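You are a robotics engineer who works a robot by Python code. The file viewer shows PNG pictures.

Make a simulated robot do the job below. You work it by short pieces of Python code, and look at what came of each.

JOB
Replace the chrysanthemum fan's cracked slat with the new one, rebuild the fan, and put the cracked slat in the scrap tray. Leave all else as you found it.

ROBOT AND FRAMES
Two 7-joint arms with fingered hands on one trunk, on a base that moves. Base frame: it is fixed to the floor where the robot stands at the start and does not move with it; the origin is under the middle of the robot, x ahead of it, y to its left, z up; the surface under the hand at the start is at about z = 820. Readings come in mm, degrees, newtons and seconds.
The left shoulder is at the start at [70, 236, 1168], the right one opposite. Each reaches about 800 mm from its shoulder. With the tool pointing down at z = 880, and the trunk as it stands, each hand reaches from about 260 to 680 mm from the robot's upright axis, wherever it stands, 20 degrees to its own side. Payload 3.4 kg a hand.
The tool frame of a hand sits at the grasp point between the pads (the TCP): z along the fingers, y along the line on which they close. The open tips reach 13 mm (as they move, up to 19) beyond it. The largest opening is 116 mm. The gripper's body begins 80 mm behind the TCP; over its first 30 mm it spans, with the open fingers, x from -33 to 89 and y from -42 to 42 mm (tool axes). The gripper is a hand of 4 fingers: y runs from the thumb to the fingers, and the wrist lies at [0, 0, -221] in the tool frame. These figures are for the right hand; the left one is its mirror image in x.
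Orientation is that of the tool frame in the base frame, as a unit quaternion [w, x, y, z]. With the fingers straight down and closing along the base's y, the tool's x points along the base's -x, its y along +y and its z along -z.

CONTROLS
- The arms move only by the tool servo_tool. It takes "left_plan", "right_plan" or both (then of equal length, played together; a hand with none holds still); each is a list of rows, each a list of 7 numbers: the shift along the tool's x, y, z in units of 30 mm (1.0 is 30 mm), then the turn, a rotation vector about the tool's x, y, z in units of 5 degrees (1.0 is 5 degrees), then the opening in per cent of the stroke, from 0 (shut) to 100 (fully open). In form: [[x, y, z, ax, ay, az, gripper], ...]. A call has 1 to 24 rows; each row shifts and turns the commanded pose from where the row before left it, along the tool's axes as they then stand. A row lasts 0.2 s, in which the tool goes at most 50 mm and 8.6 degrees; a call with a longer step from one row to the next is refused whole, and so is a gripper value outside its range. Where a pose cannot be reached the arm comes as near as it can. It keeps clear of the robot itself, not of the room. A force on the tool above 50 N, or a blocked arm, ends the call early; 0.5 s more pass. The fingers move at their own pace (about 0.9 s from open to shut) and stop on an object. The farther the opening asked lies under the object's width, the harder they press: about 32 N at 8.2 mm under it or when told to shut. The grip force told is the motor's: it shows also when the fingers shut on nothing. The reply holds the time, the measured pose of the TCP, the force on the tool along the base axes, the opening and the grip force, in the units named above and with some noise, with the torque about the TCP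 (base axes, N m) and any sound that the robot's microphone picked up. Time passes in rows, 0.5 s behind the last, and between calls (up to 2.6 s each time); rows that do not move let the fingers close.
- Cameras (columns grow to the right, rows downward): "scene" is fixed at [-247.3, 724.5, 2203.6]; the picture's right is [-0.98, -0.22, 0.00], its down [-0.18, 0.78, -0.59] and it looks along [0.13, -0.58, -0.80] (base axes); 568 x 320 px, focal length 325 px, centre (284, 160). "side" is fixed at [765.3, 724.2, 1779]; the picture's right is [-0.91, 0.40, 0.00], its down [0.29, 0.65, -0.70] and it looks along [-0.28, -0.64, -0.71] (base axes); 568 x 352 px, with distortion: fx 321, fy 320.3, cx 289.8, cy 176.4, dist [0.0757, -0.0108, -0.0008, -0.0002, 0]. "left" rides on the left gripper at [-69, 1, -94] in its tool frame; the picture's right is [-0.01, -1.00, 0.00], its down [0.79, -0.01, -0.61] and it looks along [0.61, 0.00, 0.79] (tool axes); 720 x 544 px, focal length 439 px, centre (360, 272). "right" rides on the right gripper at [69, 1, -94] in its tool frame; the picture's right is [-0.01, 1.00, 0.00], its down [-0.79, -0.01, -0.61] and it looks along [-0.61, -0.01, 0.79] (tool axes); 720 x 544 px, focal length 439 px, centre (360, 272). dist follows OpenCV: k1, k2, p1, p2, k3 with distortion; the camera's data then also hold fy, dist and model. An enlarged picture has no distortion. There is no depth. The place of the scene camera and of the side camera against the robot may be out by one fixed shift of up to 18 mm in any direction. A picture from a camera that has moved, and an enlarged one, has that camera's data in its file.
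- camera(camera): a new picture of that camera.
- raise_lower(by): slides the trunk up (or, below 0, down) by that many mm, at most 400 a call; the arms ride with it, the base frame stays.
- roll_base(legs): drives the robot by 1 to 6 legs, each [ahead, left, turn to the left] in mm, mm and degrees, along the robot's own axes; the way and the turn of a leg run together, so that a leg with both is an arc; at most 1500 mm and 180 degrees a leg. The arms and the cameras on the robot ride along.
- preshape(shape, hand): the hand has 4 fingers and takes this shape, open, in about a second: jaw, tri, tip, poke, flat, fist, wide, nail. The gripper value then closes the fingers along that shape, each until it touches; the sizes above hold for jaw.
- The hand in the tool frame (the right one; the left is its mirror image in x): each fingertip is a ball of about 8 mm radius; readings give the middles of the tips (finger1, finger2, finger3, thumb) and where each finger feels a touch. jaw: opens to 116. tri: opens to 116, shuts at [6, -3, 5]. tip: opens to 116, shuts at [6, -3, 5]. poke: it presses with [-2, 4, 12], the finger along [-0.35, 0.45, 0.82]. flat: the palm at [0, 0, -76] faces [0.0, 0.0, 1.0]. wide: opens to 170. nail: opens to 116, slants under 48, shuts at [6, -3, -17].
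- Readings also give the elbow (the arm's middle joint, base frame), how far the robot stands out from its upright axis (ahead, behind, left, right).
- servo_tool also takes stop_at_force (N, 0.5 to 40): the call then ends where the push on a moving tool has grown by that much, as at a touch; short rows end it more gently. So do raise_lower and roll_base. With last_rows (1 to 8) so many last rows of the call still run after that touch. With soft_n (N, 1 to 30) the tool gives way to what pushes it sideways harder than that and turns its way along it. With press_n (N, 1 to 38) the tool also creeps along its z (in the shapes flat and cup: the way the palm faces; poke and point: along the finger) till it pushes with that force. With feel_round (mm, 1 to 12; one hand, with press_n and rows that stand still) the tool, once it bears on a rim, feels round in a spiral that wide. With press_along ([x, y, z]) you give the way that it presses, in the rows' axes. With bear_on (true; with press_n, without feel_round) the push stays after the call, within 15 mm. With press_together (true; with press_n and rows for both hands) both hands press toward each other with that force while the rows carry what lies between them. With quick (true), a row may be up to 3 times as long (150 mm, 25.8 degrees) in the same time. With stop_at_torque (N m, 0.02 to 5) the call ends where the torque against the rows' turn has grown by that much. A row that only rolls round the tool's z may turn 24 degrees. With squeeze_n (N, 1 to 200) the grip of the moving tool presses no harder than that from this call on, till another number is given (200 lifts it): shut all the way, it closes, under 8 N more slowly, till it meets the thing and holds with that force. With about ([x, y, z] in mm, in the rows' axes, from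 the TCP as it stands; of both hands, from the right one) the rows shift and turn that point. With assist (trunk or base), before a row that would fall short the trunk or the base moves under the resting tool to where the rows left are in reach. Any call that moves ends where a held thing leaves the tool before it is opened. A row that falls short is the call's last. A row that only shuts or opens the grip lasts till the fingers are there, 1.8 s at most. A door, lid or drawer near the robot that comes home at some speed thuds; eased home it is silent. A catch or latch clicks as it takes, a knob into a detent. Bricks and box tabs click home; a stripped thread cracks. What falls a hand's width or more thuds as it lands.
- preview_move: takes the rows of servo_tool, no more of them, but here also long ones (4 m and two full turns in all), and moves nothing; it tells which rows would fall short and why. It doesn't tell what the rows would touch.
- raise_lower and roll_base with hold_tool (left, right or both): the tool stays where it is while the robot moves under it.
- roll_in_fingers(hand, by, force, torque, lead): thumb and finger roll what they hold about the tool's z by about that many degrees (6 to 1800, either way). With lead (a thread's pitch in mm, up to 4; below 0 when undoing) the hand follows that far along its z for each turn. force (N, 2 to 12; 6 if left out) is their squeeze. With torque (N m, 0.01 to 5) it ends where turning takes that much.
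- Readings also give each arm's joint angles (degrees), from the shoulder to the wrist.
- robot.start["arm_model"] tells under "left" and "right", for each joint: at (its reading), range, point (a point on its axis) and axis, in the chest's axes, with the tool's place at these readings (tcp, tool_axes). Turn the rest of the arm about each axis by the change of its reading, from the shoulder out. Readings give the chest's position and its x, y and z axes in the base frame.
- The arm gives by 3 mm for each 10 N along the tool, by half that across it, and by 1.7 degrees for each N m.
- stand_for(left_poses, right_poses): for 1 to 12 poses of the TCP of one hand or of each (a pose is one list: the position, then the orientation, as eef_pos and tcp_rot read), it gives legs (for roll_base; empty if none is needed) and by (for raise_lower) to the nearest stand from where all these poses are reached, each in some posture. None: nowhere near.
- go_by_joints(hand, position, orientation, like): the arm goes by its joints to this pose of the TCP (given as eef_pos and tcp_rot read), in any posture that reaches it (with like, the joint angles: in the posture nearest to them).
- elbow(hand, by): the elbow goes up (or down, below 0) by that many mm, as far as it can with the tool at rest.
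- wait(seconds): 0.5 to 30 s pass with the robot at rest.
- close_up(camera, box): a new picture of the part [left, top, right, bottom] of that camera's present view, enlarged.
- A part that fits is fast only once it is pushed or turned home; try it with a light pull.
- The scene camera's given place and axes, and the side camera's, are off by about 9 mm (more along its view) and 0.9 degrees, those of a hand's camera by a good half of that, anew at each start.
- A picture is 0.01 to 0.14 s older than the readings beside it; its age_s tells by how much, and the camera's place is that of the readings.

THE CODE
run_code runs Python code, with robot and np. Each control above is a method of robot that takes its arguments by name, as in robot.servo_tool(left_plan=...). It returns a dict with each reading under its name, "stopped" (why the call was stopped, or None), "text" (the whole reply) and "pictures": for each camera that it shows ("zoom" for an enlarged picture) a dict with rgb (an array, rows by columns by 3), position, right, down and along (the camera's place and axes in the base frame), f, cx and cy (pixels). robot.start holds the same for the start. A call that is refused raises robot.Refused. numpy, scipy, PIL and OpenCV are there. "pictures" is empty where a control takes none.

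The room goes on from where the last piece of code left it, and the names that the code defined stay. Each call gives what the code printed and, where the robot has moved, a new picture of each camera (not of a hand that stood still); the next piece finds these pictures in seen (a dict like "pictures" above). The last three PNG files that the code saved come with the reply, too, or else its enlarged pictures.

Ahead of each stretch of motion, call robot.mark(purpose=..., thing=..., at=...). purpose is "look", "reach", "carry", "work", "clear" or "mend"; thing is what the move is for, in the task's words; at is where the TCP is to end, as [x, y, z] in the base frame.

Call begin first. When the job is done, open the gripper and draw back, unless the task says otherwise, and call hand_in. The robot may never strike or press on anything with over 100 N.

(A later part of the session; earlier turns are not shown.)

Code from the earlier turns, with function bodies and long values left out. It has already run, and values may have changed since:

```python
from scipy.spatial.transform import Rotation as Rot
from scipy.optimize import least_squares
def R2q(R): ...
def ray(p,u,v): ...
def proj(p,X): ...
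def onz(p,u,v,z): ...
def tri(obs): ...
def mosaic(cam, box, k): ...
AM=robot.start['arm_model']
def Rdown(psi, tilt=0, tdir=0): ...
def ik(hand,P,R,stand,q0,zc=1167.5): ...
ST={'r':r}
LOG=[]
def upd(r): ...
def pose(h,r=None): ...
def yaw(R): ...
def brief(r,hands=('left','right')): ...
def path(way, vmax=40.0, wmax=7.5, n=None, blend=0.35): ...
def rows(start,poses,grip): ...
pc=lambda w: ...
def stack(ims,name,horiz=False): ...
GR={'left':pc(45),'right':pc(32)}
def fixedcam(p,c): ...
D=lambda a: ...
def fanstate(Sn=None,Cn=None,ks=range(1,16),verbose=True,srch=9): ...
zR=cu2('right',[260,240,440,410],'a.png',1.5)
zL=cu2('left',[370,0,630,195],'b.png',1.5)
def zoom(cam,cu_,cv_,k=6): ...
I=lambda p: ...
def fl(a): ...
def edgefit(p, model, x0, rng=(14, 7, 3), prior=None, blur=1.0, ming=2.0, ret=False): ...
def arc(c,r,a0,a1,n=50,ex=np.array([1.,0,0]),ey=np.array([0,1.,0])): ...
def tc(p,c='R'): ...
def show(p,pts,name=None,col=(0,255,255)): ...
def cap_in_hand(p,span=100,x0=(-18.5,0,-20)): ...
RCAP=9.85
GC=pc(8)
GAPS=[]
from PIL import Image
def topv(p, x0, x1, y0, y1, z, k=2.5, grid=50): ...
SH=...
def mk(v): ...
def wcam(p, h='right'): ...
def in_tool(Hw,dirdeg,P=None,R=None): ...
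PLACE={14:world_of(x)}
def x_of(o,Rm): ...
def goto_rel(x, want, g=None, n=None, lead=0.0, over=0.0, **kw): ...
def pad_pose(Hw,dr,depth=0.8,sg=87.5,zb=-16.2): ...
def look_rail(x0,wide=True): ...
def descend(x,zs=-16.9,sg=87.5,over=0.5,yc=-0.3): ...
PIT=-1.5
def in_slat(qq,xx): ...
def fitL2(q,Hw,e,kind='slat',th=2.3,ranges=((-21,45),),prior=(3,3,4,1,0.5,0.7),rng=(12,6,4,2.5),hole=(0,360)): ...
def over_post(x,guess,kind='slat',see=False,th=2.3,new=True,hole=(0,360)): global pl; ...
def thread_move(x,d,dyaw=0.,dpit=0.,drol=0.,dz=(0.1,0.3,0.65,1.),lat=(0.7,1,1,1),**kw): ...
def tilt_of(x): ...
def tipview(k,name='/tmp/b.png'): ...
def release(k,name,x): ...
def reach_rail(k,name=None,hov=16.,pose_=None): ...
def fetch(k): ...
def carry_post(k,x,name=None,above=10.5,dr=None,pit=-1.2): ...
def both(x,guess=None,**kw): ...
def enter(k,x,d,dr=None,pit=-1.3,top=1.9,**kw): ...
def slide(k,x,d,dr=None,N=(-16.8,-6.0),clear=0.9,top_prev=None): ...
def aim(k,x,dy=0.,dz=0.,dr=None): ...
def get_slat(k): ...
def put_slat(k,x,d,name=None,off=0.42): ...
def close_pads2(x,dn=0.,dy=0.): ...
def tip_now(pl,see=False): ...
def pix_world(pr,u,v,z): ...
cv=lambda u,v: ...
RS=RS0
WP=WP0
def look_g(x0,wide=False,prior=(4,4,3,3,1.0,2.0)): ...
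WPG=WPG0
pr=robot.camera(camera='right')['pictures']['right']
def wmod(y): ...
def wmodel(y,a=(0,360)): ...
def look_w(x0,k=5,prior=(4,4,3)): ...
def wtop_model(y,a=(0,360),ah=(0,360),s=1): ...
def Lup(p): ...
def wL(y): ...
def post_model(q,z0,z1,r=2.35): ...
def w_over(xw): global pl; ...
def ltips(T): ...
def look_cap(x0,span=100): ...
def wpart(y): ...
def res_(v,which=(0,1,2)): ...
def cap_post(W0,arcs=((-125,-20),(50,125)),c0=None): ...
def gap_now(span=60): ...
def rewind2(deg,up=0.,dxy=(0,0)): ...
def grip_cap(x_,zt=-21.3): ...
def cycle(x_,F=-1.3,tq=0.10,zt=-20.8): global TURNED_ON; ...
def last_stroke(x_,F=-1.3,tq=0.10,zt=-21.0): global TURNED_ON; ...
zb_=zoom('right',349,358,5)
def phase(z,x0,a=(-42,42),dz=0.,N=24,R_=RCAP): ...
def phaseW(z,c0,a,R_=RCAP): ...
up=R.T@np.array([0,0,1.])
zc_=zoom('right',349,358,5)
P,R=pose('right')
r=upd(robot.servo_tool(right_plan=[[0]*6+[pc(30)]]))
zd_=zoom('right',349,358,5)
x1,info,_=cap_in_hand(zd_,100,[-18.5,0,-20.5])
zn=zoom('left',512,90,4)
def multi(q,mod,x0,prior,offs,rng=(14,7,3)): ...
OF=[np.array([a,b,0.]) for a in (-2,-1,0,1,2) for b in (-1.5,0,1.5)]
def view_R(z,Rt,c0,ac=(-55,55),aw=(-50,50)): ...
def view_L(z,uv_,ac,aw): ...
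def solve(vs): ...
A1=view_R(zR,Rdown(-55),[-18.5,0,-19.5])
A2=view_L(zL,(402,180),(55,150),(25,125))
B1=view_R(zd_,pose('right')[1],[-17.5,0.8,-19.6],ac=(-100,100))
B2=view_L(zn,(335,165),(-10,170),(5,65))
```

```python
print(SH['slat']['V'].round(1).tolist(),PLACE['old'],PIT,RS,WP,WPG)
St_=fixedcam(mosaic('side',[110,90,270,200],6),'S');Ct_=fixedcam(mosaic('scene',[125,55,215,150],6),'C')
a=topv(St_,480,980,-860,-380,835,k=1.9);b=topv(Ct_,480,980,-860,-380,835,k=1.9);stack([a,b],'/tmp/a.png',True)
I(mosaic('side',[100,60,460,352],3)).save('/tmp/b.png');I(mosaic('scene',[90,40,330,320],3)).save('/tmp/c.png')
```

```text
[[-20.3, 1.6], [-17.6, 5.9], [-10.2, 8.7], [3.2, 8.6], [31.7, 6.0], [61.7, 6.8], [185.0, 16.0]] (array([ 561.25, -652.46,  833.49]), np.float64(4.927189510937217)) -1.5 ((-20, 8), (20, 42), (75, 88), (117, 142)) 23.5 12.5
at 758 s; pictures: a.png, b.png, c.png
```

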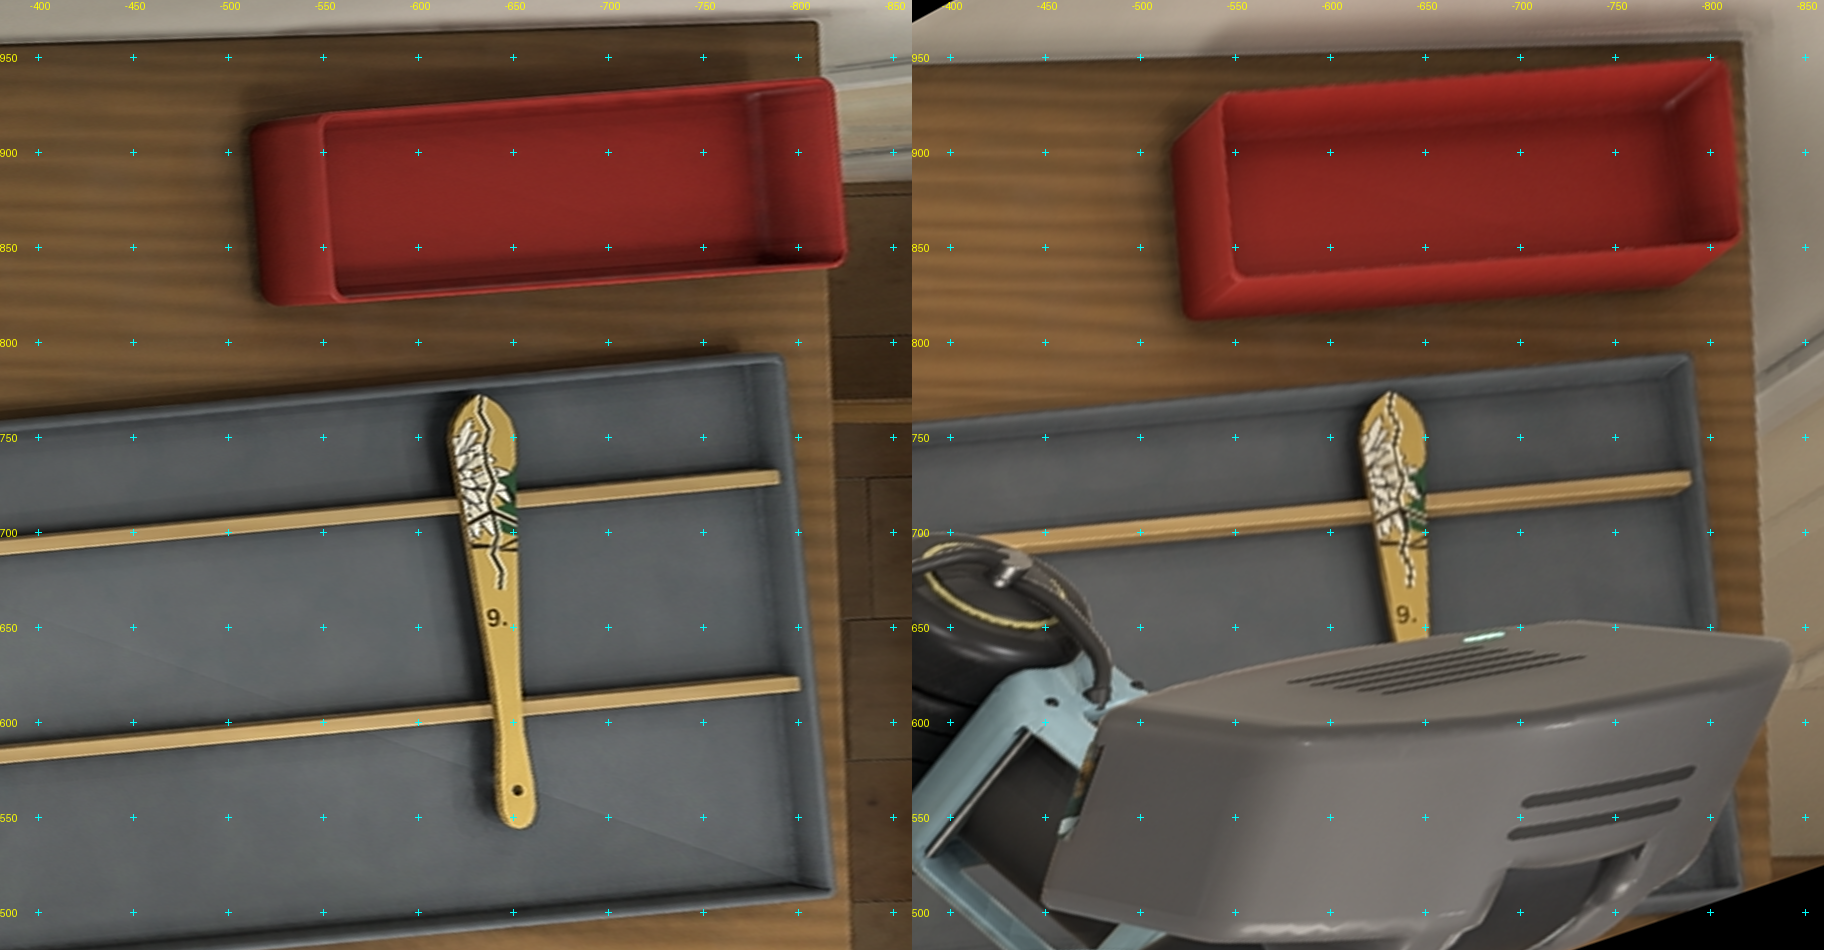

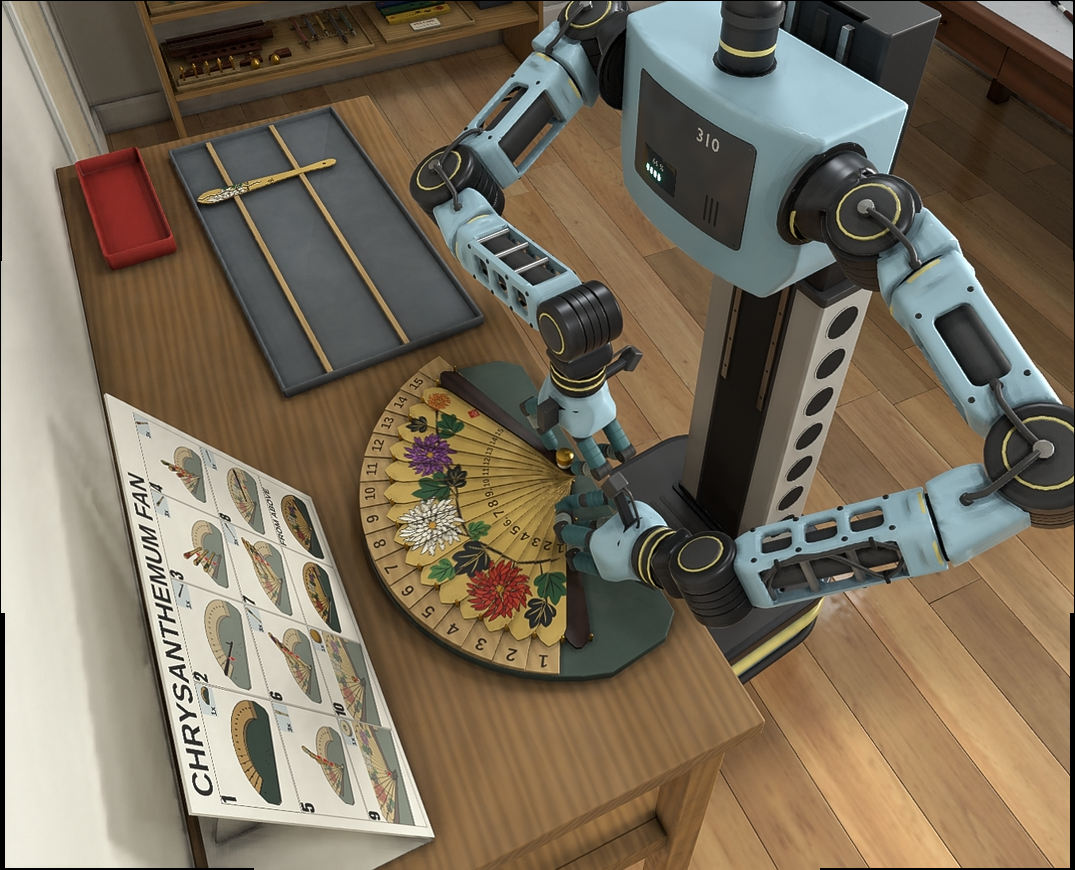

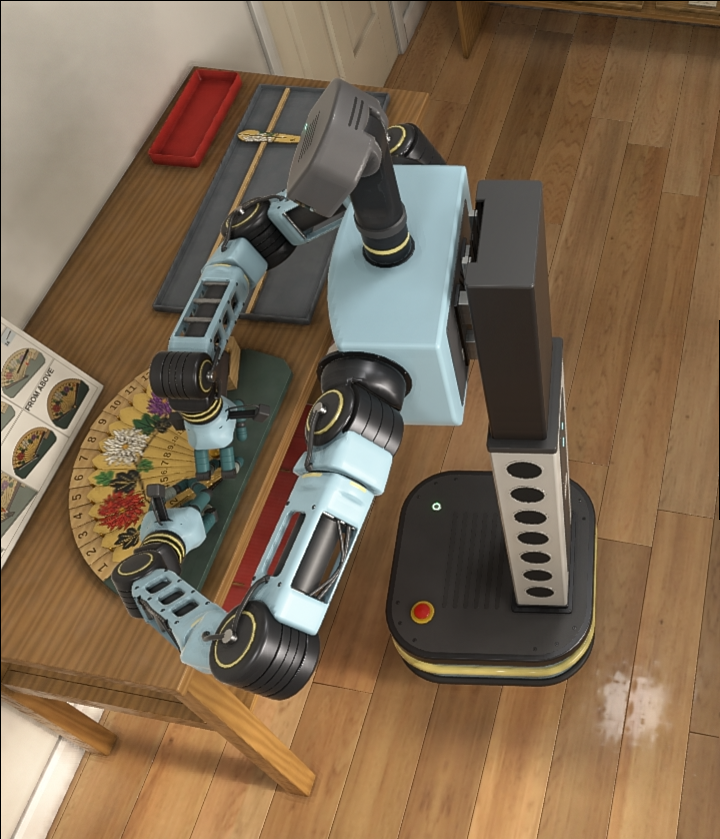

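```python
def tvp(u,v,k=1.9): return np.array([980-v/k,-380-u/k,835.])
rim={'nl':((322,116),(1224-912,93)),'fl':((334,300),(1235-912,280)),'fr':((847,264),(1740-912,243)),'nr':((832,77),(1727-912,59))}
TR={}
for k_,(a_,b_) in rim.items():
    X,e=tri([(St_,*proj(St_,tvp(*a_)[None])[0]),(Ct_,*proj(Ct_,tvp(*b_)[None])[0])]);TR[k_]=X;print(k_,X,e)
for a_ in ((250,125),(263,305)): print('foot',onz(St_,*proj(St_,tvp(*a_)[None])[0],822))
for a_ in ((752,97),(765,262)): print('floor far',onz(St_,*proj(St_,tvp(*a_)[None])[0],824.5))
C_=np.mean(list(TR.values()),0);e1=(TR['nr']+TR['fr']-TR['nl']-TR['fl'])/2;e2=(TR['nl']+TR['nr']-TR['fl']-TR['fr'])/2
print('centre',C_,'length',np.linalg.norm(e1),'dir',np.degrees(np.arctan2(e1[1],e1[0])),'width',np.linalg.norm(e2))
qr_=tc(pr)
for nm,(u,v),xx in (('tip',(437,245),19),('knuckle1',(525,278),19),('link2 end',(640,315),19),('knuckle2',(700,305),19),('in tip',(420,357),-19),('in k1',(488,397),-19),('in l2',(575,445),-19)):
    o,d_=ray(qr_,u,v);print(nm,o+d_*(xx-o[0])/d_[0])
s0=robot.start['pictures']['scene'];sn=robot.camera(camera='scene')['pictures']['scene']
stack([I(s0).resize((994,560),Image.LANCZOS),I(sn).resize((994,560),Image.LANCZOS)],'/tmp/a.png',True)
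Cf=fixedcam(sn,'C')
print('leg L',onz(Cf,90+305/3,40+790/3,0.),'base corners',[onz(Cf,90+u/3,40+v/3,250.) for u,v in ((388,600),(597,590),(490,472),(490,668))])
```

```text
nl [ 916.41 -528.5   851.11] [np.float64(0.5950870506441266), np.float64(0.5950870506443117)]
fl [ 821.15 -536.56  849.22] [np.float64(0.13477377035633048), np.float64(0.13477377035658117)]
fr [ 839.38 -798.13  851.2 ] [np.float64(0.4546212463387559), np.float64(0.4546212463391287)]
nr [ 936.39 -793.    849.68] [np.float64(0.3957524303632189), np.float64(0.3957524303634589)]
foot [ 916.41 -528.74  822.  ]
foot [ 820.36 -535.68  822.  ]
floor far [ 930.89 -792.61  824.5 ]
floor far [ 843.08 -799.53  824.5 ]
centre [ 878.33 -664.05  850.3 ] length 263.73073524115364 dir -85.84538503385023 width 96.36414967614878
tip [ 19.    19.26 -18.02]
knuckle1 [ 19.    34.09 -29.3 ]
link2 end [ 19.    50.34 -39.64]
knuckle2 [ 19.    61.87 -37.36]
in tip [-19.    18.84 -15.12]
in k1 [-19.    33.85 -28.04]
in l2 [-19.    49.91 -40.86]
leg L [429.83 407.28   0.  ] base corners [array([320.02,  57.42, 250.  ]), array([-101.99,  -54.63,  250.  ]), array([ 191.73, -279.03,  250.  ]), array([ 74.13, 150.27, 250.  ])]
at 758 s; pictures: a.png
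```

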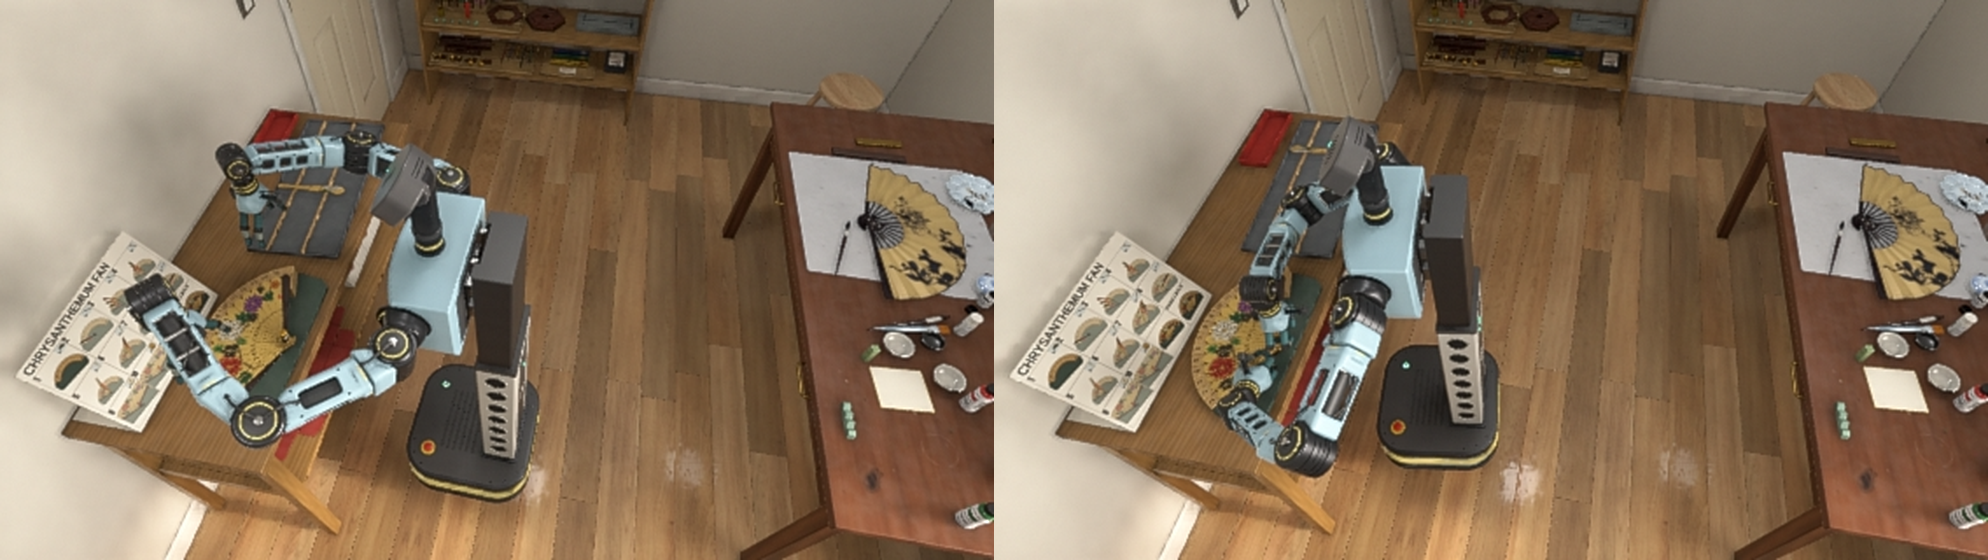

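```python
Pk,Rk=pad_pose(*PLACE['old']);DT=-85.85
Ht=np.r_[C_[:2]-94*D(DT)[:2],845];Pt,Rt=pad_pose(Ht,DT);print(Pk,Pt)
qq=lambda P_,R_:fl(np.r_[P_,R2q(R_)])
o=robot.stand_for(right_poses=[qq(Pk,Rk),qq(Pk+[0,0,60],Rk),qq(Pt,Rt),qq(Pt+[0,0,70],Rt)]);print(o['text'])
s0c=fixedcam(s0,'C')
for nm,(u,v) in {'white near':(350,286),'white far':(378,220),'red far':(343,310),'red mid':(354,338),'wood':(318,440),'wood2':(357,295)}.items():
    print(nm,[onz(s0c,u/1.75,v/1.75,z_).round() [:2].tolist() for z_ in (0,150,300,450)])
rr_=wcam(robot.camera(camera='right')['pictures']['right'])
for nm,(u,v) in {'red':(485,62),'rim corner':(615,75),'wood corner':(502,15),'wood far':(720,125)}.items():
    print(nm,[onz(rr_,u,v,z_).round()[:2].tolist() for z_ in (0,150,300,450)])
I(s0).crop((150,110,260,310)).resize((660,1200),Image.LANCZOS).save('/tmp/a.png')
```

```text
[ 648.46 -645.24  816.49] [ 877.56 -657.59  828.  ]
legs: [[225.0, -225.0, 0.0]]
by: 0.0
white near [[763.0, -622.0], [694.0, -531.0], [624.0, -439.0], [555.0, -347.0]]
white far [[770.0, -1042.0], [700.0, -921.0], [630.0, -801.0], [560.0, -681.0]]
red far [[747.0, -489.0], [679.0, -407.0], [610.0, -324.0], [542.0, -242.0]]
red mid [[646.0, -361.0], [584.0, -287.0], [523.0, -214.0], [461.0, -140.0]]
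wood [[622.0, 105.0], [562.0, 147.0], [502.0, 189.0], [443.0, 231.0]]
wood2 [[713.0, -581.0], [647.0, -492.0], [581.0, -403.0], [515.0, -314.0]]
red [[515.0, 395.0], [495.0, 346.0], [474.0, 297.0], [453.0, 248.0]]
rim corner [[462.0, 666.0], [450.0, 576.0], [438.0, 485.0], [425.0, 394.0]]
wood corner [[430.0, 388.0], [423.0, 341.0], [415.0, 293.0], [408.0, 245.0]]
wood far [[487.0, 959.0], [471.0, 823.0], [455.0, 686.0], [438.0, 550.0]]
at 758 s; pictures: scene, side, a.png
```

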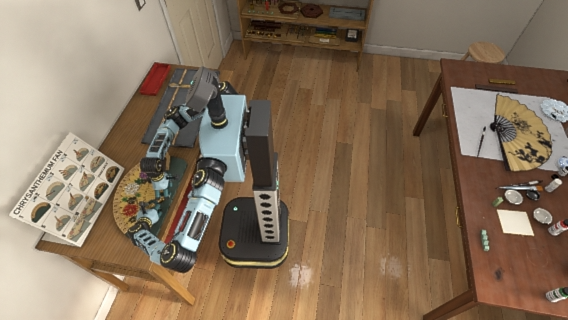

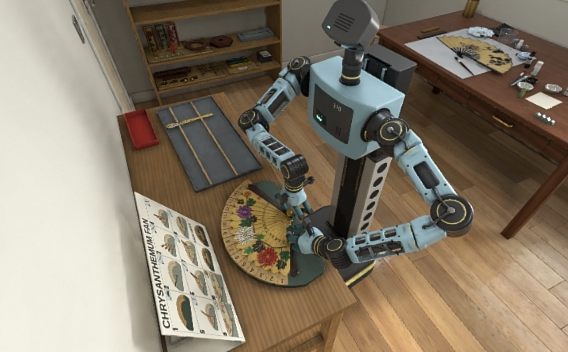

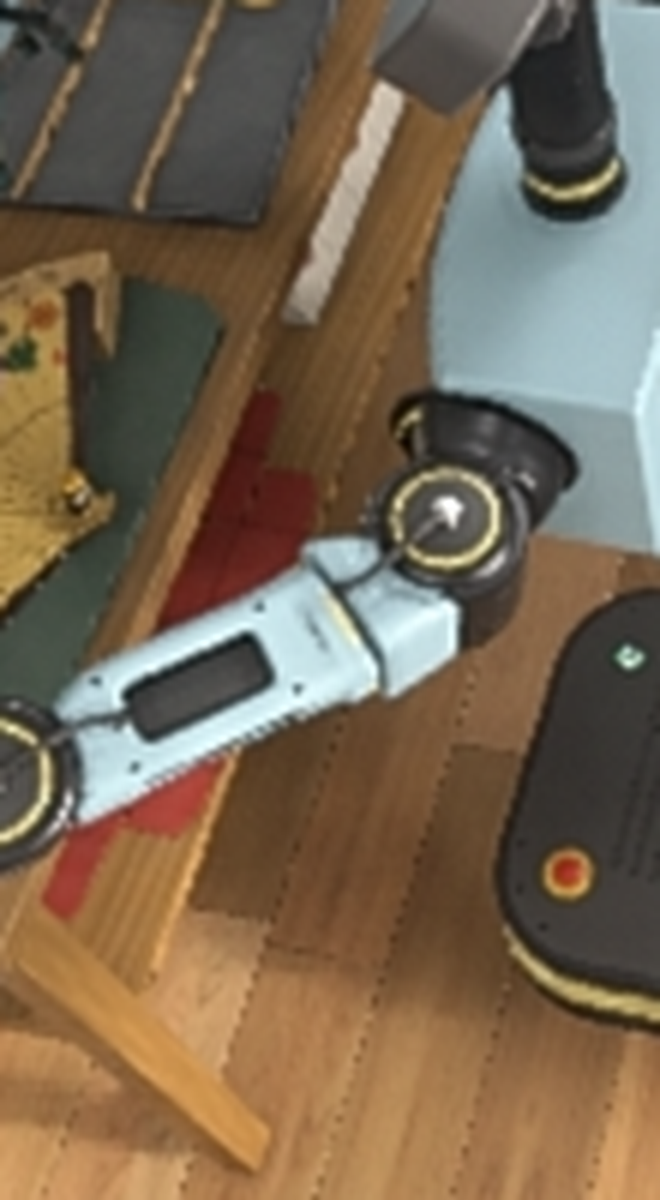

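```python
print(np.array(AM['right']['range']).tolist())
for st in [(160,-480,35),(170,-450,30),(190,-440,25),(150,-500,40)]:
    print(st);q0=np.array([60,15,-85,100,-110,95,0.])
    for nm,P_,R_ in (('hover',Pk+[0,0,90],Rk),('pick',Pk,Rk),('mid',(Pk+Pt)/2+[0,0,60],Rdown(-40)),('over',Pt+[0,0,60],Rt),('place',Pt,Rt)):
        q_,e,pts=ik('right',P_,R_,st,q0);q0=q_;print('  ',nm,q_.round(),'err %.2f'%e,'elbow',pts[3].round())
r=ST['r'];print(r['right_joint angles'],r['left_joint angles'],r['left_elbow'])
ex_=[l for l in LOG if pose('right',l)[0][1]<-600];print([(pose('right',l)[0].round().tolist(),l['right_joint angles']) for l in ex_[-2:]])
```

```text
[[-66.0, 170.0], [-23.0, 147.0], [-147.0, 147.0], [2.0, 144.0], [-164.0, 164.0], [-115.0, 115.0], [-172.0, 172.0]]
(160, -480, 35)
   hover [ 72. 106. -83. 129. -92.  79. -37.] err 0.00 elbow [ 468. -884. 1186.]
   pick [  64.  100.  -93.  123. -103.   65.  -33.] err 0.00 elbow [ 494. -870. 1174.]
   mid [ 73.  89. -84.  99. -92.  79.  -5.] err 0.00 elbow [ 532. -842. 1161.]
   over [ 77.  68. -83.  59. -92.  84.  21.] err 0.00 elbow [ 593. -762. 1143.]
   place [ 71.  64. -84.  54. -90.  76.  20.] err 0.00 elbow [ 596. -750. 1123.]
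(170, -450, 30)
   hover [ 71. 103. -81. 128. -93.  80. -40.] err 0.00 elbow [ 455. -874. 1183.]
   pick [  63.   97.  -91.  122. -103.   66.  -37.] err 0.00 elbow [ 479. -862. 1169.]
   mid [ 72.  86. -83.  98. -93.  80.  -8.] err 0.00 elbow [ 523. -832. 1156.]
   over [ 77.  63. -82.  56. -93.  85.  19.] err 0.00 elbow [ 588. -749. 1139.]
   place [ 71.  60. -83.  51. -92.  77.  17.] err 0.00 elbow [ 591. -736. 1118.]
(190, -440, 25)
   hover [ 70.  98. -79. 129. -94.  81. -38.] err 0.00 elbow [ 459. -879. 1176.]
   pick [  62.   92.  -88.  123. -104.   68.  -36.] err 0.00 elbow [ 481. -869. 1160.]
   mid [ 71.  81. -80.  99. -94.  82.  -6.] err 0.00 elbow [ 526. -837. 1149.]
   over [ 77.  59. -79.  59. -95.  86.  20.] err 0.00 elbow [ 590. -756. 1135.]
   place [ 71.  55. -80.  53. -95.  78.  18.] err 0.00 elbow [ 592. -745. 1113.]
(150, -500, 40)
   hover [ 73. 111. -84. 130. -92.  78. -36.] err 0.01 elbow [ 472. -886. 1191.]
   pick [  66.  104.  -95.  124. -102.   63.  -32.] err 0.00 elbow [ 501. -870. 1181.]
   mid [ 74.  94. -86. 100. -91.  78.  -4.] err 0.00 elbow [ 536. -844. 1167.]
   over [ 77.  73. -84.  60. -90.  83.  22.] err 0.00 elbow [ 596. -767. 1148.]
   place [ 71.  70. -86.  55. -87.  74.  21.] err 0.00 elbow [ 600. -754. 1129.]
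[64.6, -4.0, -80.6, 89.9, -116.0, 100.1, 172.6] [54.8, 79.2, -87.2, 110.4, 145.6, -40.6, -7.8] [176.1, 439.9, 1120.9]
[([646.0, -646.0, 822.0], [51.8, 71.7, -60.2, 45.7, -93.4, 78.2, -113.8]), ([646.0, -644.0, 821.0], [51.6, 72.1, -60.2, 46.5, -93.2, 78.2, -113.3])]
at 758 s; pictures: none, as the robot has not moved
```

```python
B0_=np.array(ST['r']['robot x, y, heading']);B1_=np.array([180.,-420.,27.])
Rz=lambda a:Rot.from_euler('z',a,degrees=True).as_matrix()
def before(Pa,Ra):
    M=Rz(B0_[2]-B1_[2]);return np.r_[B0_[:2],0]+M@(Pa-np.r_[B1_[:2],0]),M@Ra
Pb,Rb_=before(Pk+[0,0,75],Rk);P,R=pose('right');PL,RL=pose('left');print(Pb,yaw(Rb_))
a0=yaw(R);a1=yaw(Rb_)
wayR=[(P+[0,0,34],R),(np.r_[P[:2]+0.12*(Pb-P)[:2],925],Rdown(a0+0.18*(a1-a0))),(np.r_[P[:2]+0.6*(Pb-P)[:2],925],Rdown(a0+0.62*(a1-a0))),(Pb,Rb_)]
PL1=np.array([400.,245.,985.])
wayL=[(PL+[0,2,30],RL),(PL+[-25,25,85],RL),(PL1,RL)]
w=[pose('right')]+wayR;psR=path(w,40,8.2);n=len(psR);wl=[pose('left')]+wayL;psL=path(wl,18,7.5);print(n,len(psL))
psL=psL+[psL[-1]]*(n-len(psL))
gL=np.clip((np.arange(n)-4)/6,0,1)*100;gR=np.where(np.arange(n)<5,pc(30),pc(WP))
rp=rows(w[0],psR,gR);lp=rows(wl[0],psL,gL)
print(robot.preview_move(right_plan=rp,left_plan=lp)['text'][:700])
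print([(p_[0].round().tolist(),round(yaw(p_[1]))) for p_ in psR[:6]],[p_[0].round().tolist() for p_ in psL[:7]])
```

```text
[ 511.87 -426.16  891.49] -11.772810489062785
21 12
every row is in reach
left fingertips at the last pose, as now bent (base frame): [[409.0, 234.0, 997.0], [401.0, 253.0, 965.0], [393.0, 249.0, 965.0], [400.0, 232.0, 997.0]]
right fingertips at the last pose, as now bent (base frame): [[528.0, -452.0, 910.0], [490.0, -445.0, 910.0], [499.0, -399.0, 911.0], [537.0, -407.0, 910.0]]
[([451.0, 98.0, 894.0], -163), ([453.0, 86.0, 911.0], -158), ([455.0, 68.0, 916.0], -150), ([457.0, 49.0, 921.0], -142), ([460.0, 27.0, 925.0], -134), ([463.0, -3.0, 925.0], -126)] [[487.0, 172.0, 872.0], [487.0, 173.0, 889.0], [482.0, 178.0, 905.0], [476.0, 184.0, 919.0], [469.0, 190.0, 934.0], [462.0, 196.0, 948.0], [450.0, 206.0, 956.0]]
at 758 s; pictures: scene, side
```

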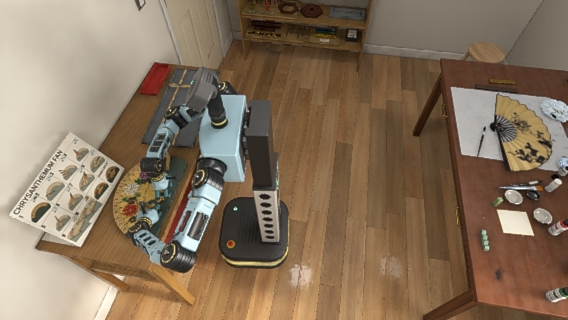

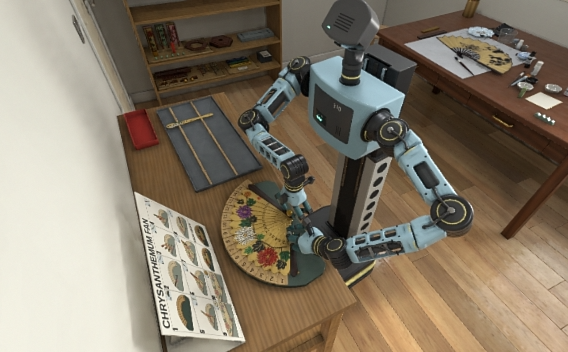

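```python
psR2=[(P+[0,0,9],R),(P+[0,0,25],R)]+psR[1:];psL2=psL+[psL[-1]];n=len(psR2)
gL=np.clip((np.arange(n)-4)/6,0,1)*100;gR=np.where(np.arange(n)<6,pc(30),pc(WP))
robot.mark(purpose='clear',thing='fan: both hands off it, the right one on toward the cracked slat',at=Pb.tolist())
r=upd(robot.servo_tool(right_plan=rows((P,R),psR2,gR),left_plan=rows((PL,RL),psL2,gL),squeeze_n=6));GR['right']=pc(WP);GR['left']=100.
brief(r)
out,Sn,Cn=fanstate()
stack([topv(Sn,420,740,-140,340,855,k=2),topv(Cn,420,740,-140,340,855,k=2)],'/tmp/a.png',True)
```

```text
t 763.6 stopped None
  left [400.  245.7 982.8] yaw 108.09 z [0.265, -0.821, -0.505] F [0.2, 0.4, 0.5] T [0.0, 0.02, 0.04] w 116.0 g 0.1
    tips [[-19.2, 65.6, 4.1], [18.8, 66.8, 5.1], [18.9, -66.3, 5.0], [-19.8, -65.0, 4.8]] q [62.0, 109.7, -81.7, 123.6, 153.4, -60.7, -7.5]
  right [ 512.8 -426.5  894.3] yaw -11.36 z [-0.004, -0.002, -1.0] F [0.4, 0.0, 0.4] T [-0.03, -0.01, -0.02] w 23.0 g 0.0
    tips [[18.5, 19.3, -17.3], [-18.7, 19.7, -16.8], [-19.4, -19.6, -17.6], [19.1, -19.7, -17.0]] q [64.9, 104.4, -78.3, 127.6, -92.9, 76.5, -44.2]
  | left joints allow a turn about the tool's z of: [180.0, -190.0]
  | right joints allow a turn about the tool's z of: [210.0, -120.0]
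1 s87:(-0.4,0.7,0.5)
2 s87:(-0.3,-0.2,0.4)
3 s87:(0.1,0.0,0.4) s148:(0.0,0.1,0.1) s158:(0.0,0.1,-0.0)
4 s87:(0.1,0.2,0.3) s168:(0.1,0.5,0.1) s178:(0.0,0.5,0.1) s188:(0.1,0.5,-0.0)
5 s87:(0.1,0.5,0.2) s158:(0.0,0.9,0.0) s168:(0.1,0.9,-0.0) s178:(0.0,1.2,-0.0)
6 s87:(-0.1,0.4,0.1) s168:(0.0,0.6,0.1) s178:(0.1,0.5,0.2) s188:(0.1,0.4,-0.1)
7 s86:(-0.0,0.5,0.3) s168:(-0.0,0.8,0.1) s178:(0.0,0.8,0.1) s188:(0.1,0.9,0.1)
8 s86:(0.0,0.6,0.0) s168:(0.0,1.0,-0.0) s178:(0.0,1.0,-0.0) s187:(0.0,1.1,0.1)
9 s86:(-0.3,-0.3,-0.2)
10 s86:(-0.1,0.8,-0.1) s147:(-0.1,0.9,-0.1) s167:(-0.1,1.0,-0.0) s177:(-0.2,1.0,0.0)
11 s87:(-0.0,0.1,-0.3) s158:(-0.1,0.1,0.1) s168:(-0.2,0.0,0.1) s178:(-0.1,-0.0,0.1)
12 s87:(0.1,0.4,-0.1) s168:(-0.0,0.3,-0.0) s178:(-0.1,0.4,0.2) s188:(-0.1,0.4,0.1)
13 s87:(0.0,0.7,-0.3) s168:(-0.0,0.9,0.1) s178:(0.0,0.8,0.3) s188:(-0.0,0.8,0.3)
14 s87:(0.2,-0.0,-0.3) s168:(0.2,-0.0,0.2) s178:(0.1,0.1,0.5) s188:(0.1,0.1,0.3)
15 s87:(-0.1,0.2,-0.2) s148:(0.4,0.5,0.4) s168:(-0.1,0.6,0.2) s188:(-0.0,0.7,0.5)
at 764 s; pictures: scene, right, left, side, a.png
```

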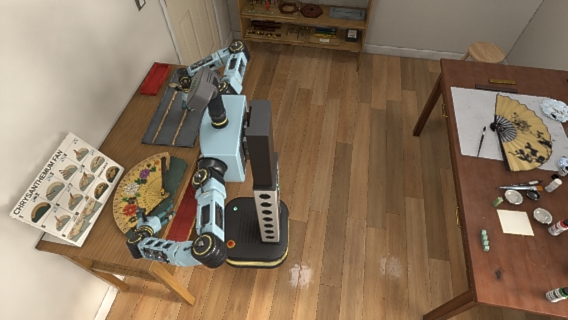

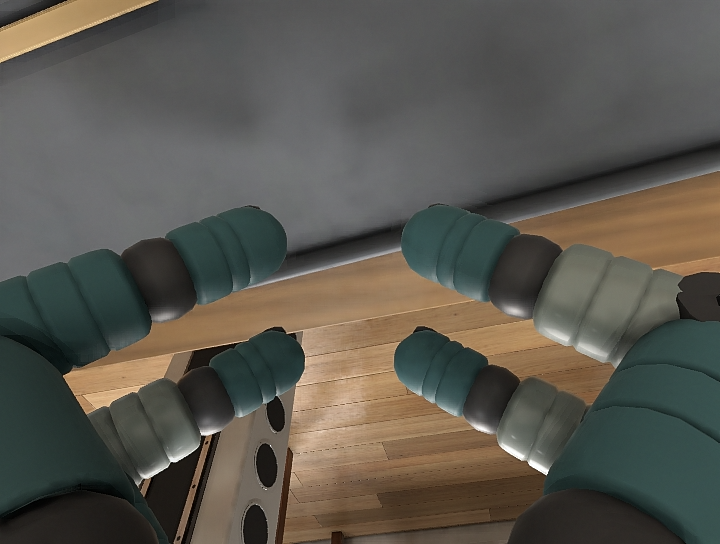

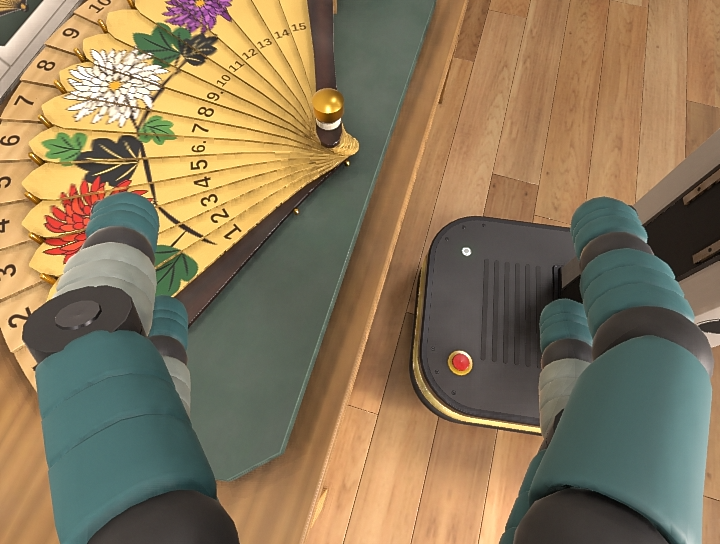

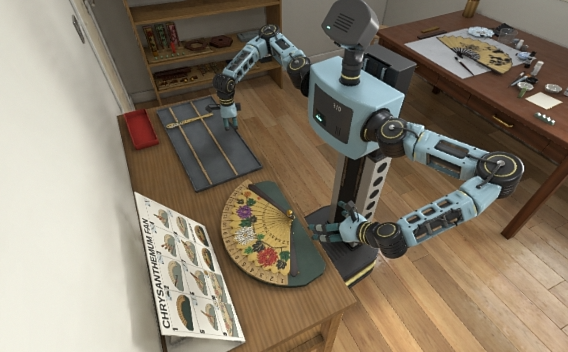

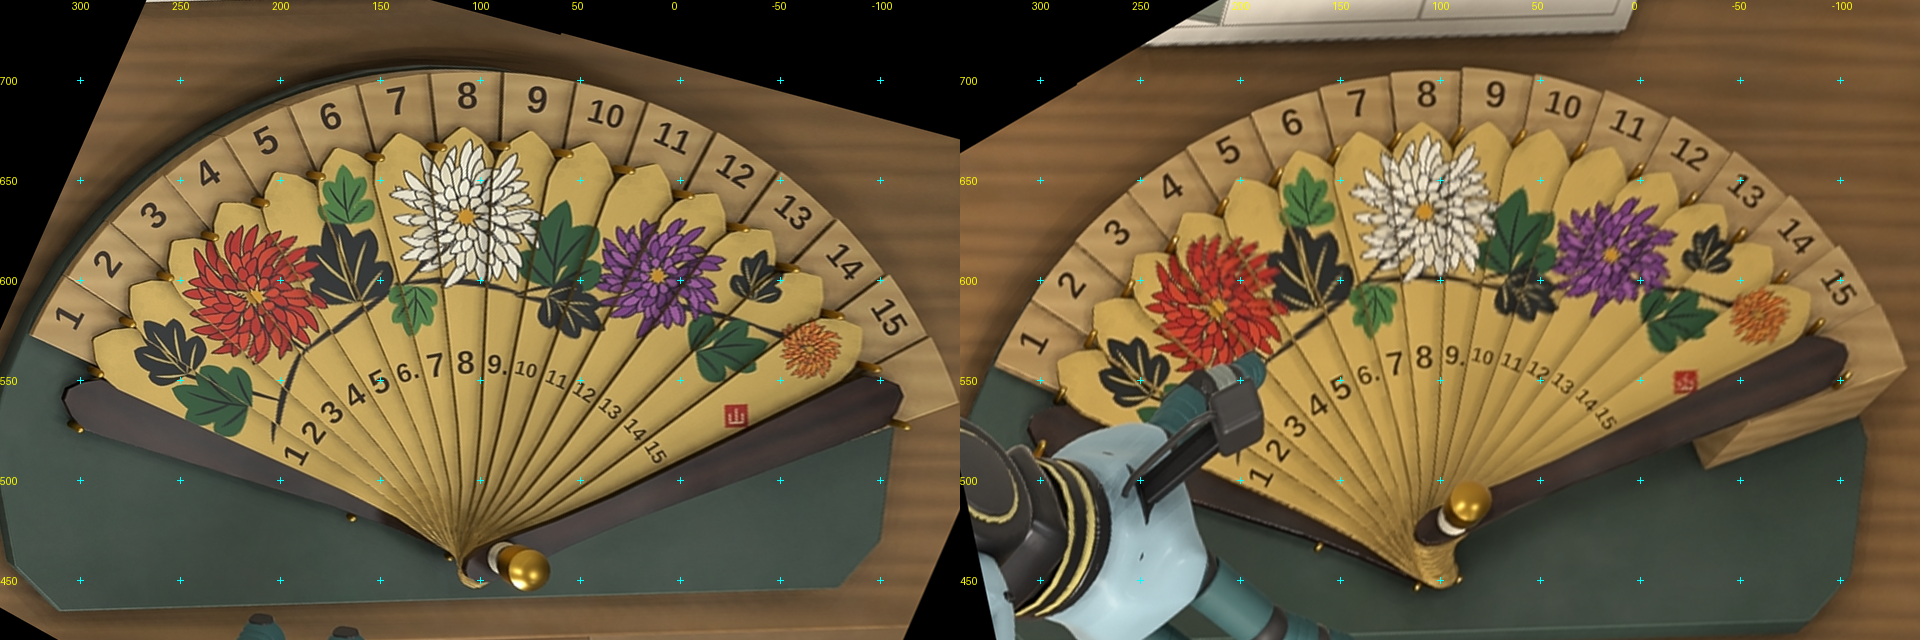

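```python
B0_=np.array(ST['r']['robot x, y, heading']);th=np.radians(B1_[2]-B0_[2])
d=(Rz(-B0_[2])@np.r_[B1_[:2]-B0_[:2],0])[:2];V_=np.array([[np.sin(th),-(1-np.cos(th))],[1-np.cos(th),np.sin(th)]])/th;leg=np.linalg.solve(V_,d);print(leg,np.degrees(th))
robot.mark(purpose='reach',thing='cracked slat',at=(Pk+[0,0,75]).tolist())
r=upd(robot.roll_base(legs=[[float(leg[0]),float(leg[1]),float(np.degrees(th))]]));brief(r);print(r['robot x, y, heading'])
p,x,info,im=look_rail(in_tool(*PLACE['old']));print(x,info);im.save('/tmp/a.png')
```

```text
[ -60.92 -344.  ] 16.7
t 766.0 stopped None
  left [347.4 -31.7 983.1] yaw 124.54 z [0.491, -0.712, -0.502] F [-1.0, 0.6, 0.5] T [-0.02, -0.01, -0.01] w 116.0 g 0.0
    tips [[-19.2, 65.6, 4.1], [19.0, 65.2, 5.4], [18.9, -66.3, 5.0], [-19.8, -65.0, 4.8]] q [62.0, 109.7, -81.6, 123.6, 153.4, -60.7, -7.4]
  right [ 646.8 -642.7  895. ] yaw 5.16 z [-0.004, -0.004, -1.0] F [0.0, -0.2, -0.8] T [-0.01, 0.01, 0.01] w 23.0 g 0.2
    tips [[18.5, 19.3, -17.3], [-18.7, 19.7, -16.8], [-19.4, -19.6, -17.6], [19.1, -19.7, -17.0]] q [64.9, 104.4, -78.3, 127.6, -92.9, 76.5, -44.2]
[177.2, -419.7, 26.8]
  hole [-85.89   2.51  61.74] yaw 0.13 pitch 0.59 roll 0.0 | at grip y 2.70 z 60.86 {'n': 178, 'inl': 174, 'med': 0.21}
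  world: hole [ 561.25 -653.17  833.63] dir 5.0 tilt [0.35 0.2 ]
[-85.89   2.51  61.74   0.13   0.59   0.02] {'n': 178, 'inl': 174, 'med': 0.21}
at 766 s; pictures: scene, right, left, side, a.png
```

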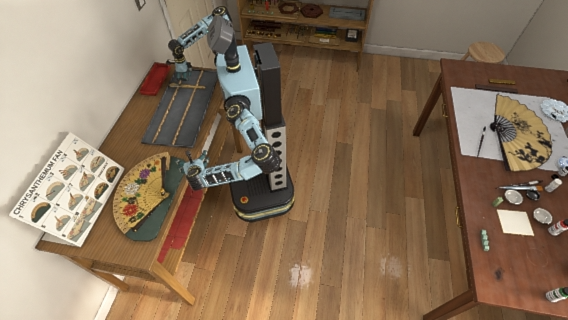

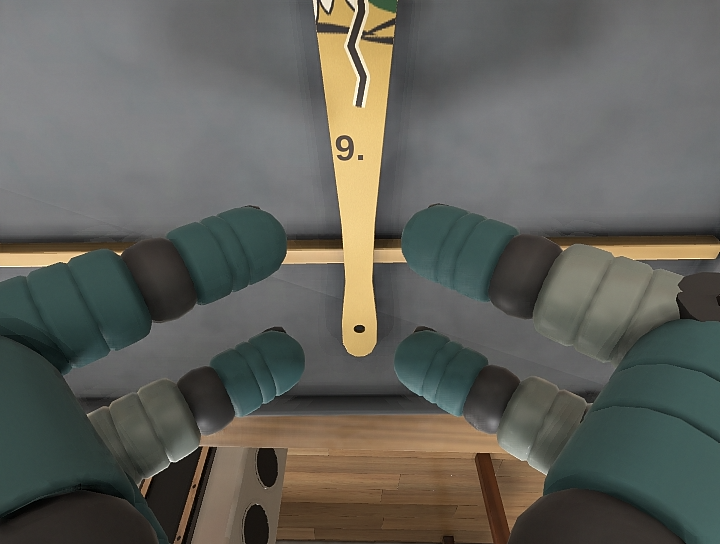

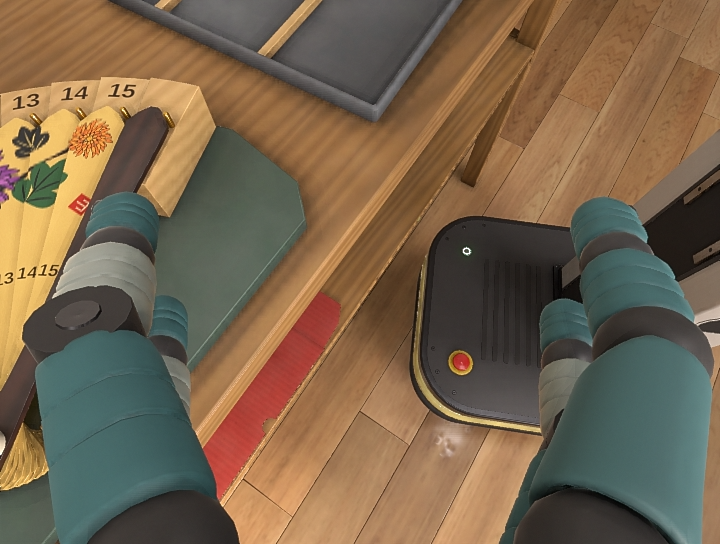

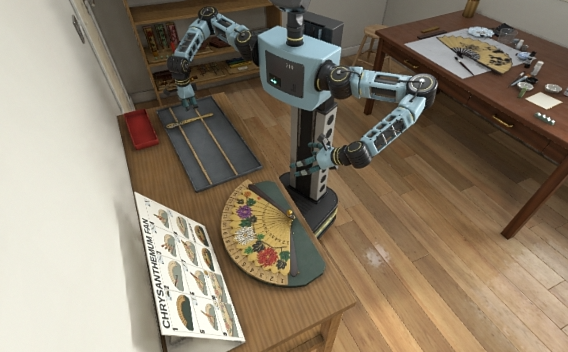

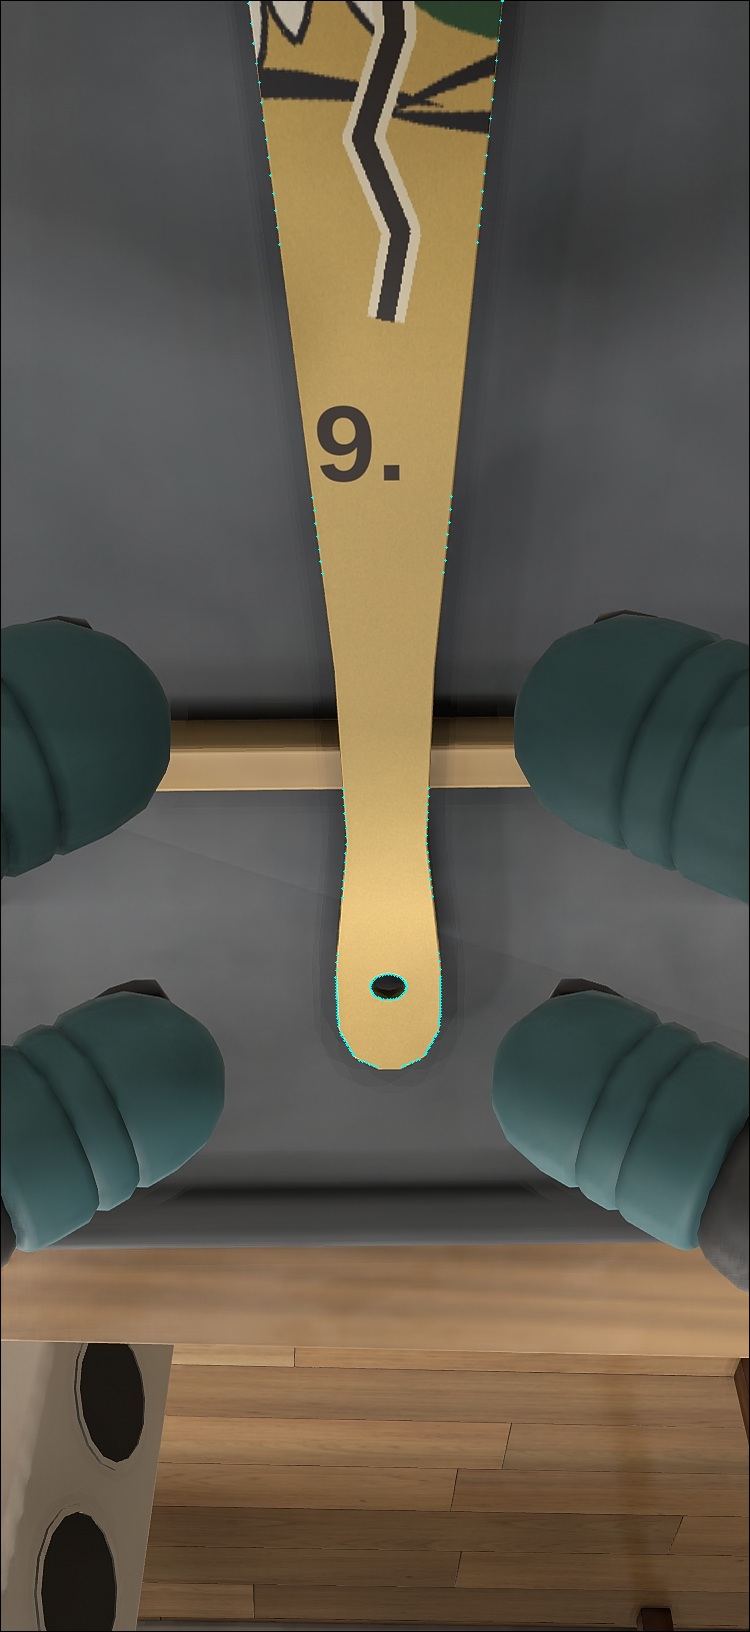

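```python
P,R=pose('right');x[4]=0.3
robot.mark(purpose='reach',thing='cracked slat',at=Pk.tolist())
want=(np.array([-87.5,-0.3,-16.8+14]),np.eye(3));r=goto_rel(x,want,n=6)
p,x,info,im=look_rail(x_of(*want));assert info['inl']>0.85*info['n']
r,x,o,info,im=descend(x,zs=-16.8,over=0.2);im.resize((600,1305)).save('/tmp/a.png')
```

```text
move: down 64.09 side [ 1.29  3.02 -0.01] turn [0.02 0.3  0.13]
  hole [-87.96  -1.44  -4.44] yaw 0.17 pitch 0.02 roll -0.3 | at grip y -1.18 z -4.48 {'n': 182, 'inl': 175, 'med': 0.27}
  world: hole [ 561.04 -652.89  833.17] dir 4.9 tilt [0.13 0.46]
  move: down 12.51 side [-0.46 -0.85  0.01] turn [-0.34  0.02  0.17]
  hole [-86.55  -0.59 -16.07] yaw -0.24 pitch -0.04 roll 0.1 | at grip y -0.95 z -16.01 {'n': 182, 'inl': 176, 'med': 0.29}
  world: hole [ 561.77 -654.75  832.92] dir 5.1 tilt [0.05 0.36]
  inner: left gap 4.41 depth -0.14 | right gap 5.07 depth -0.22   outer: left gap 1.40 depth -0.17 | right gap 2.37 depth -0.24
   None [] [0.0, -0.1, 0.8] [648.1, -648.2, 817.0]
at 769 s; pictures: scene, right, side, a.png
```

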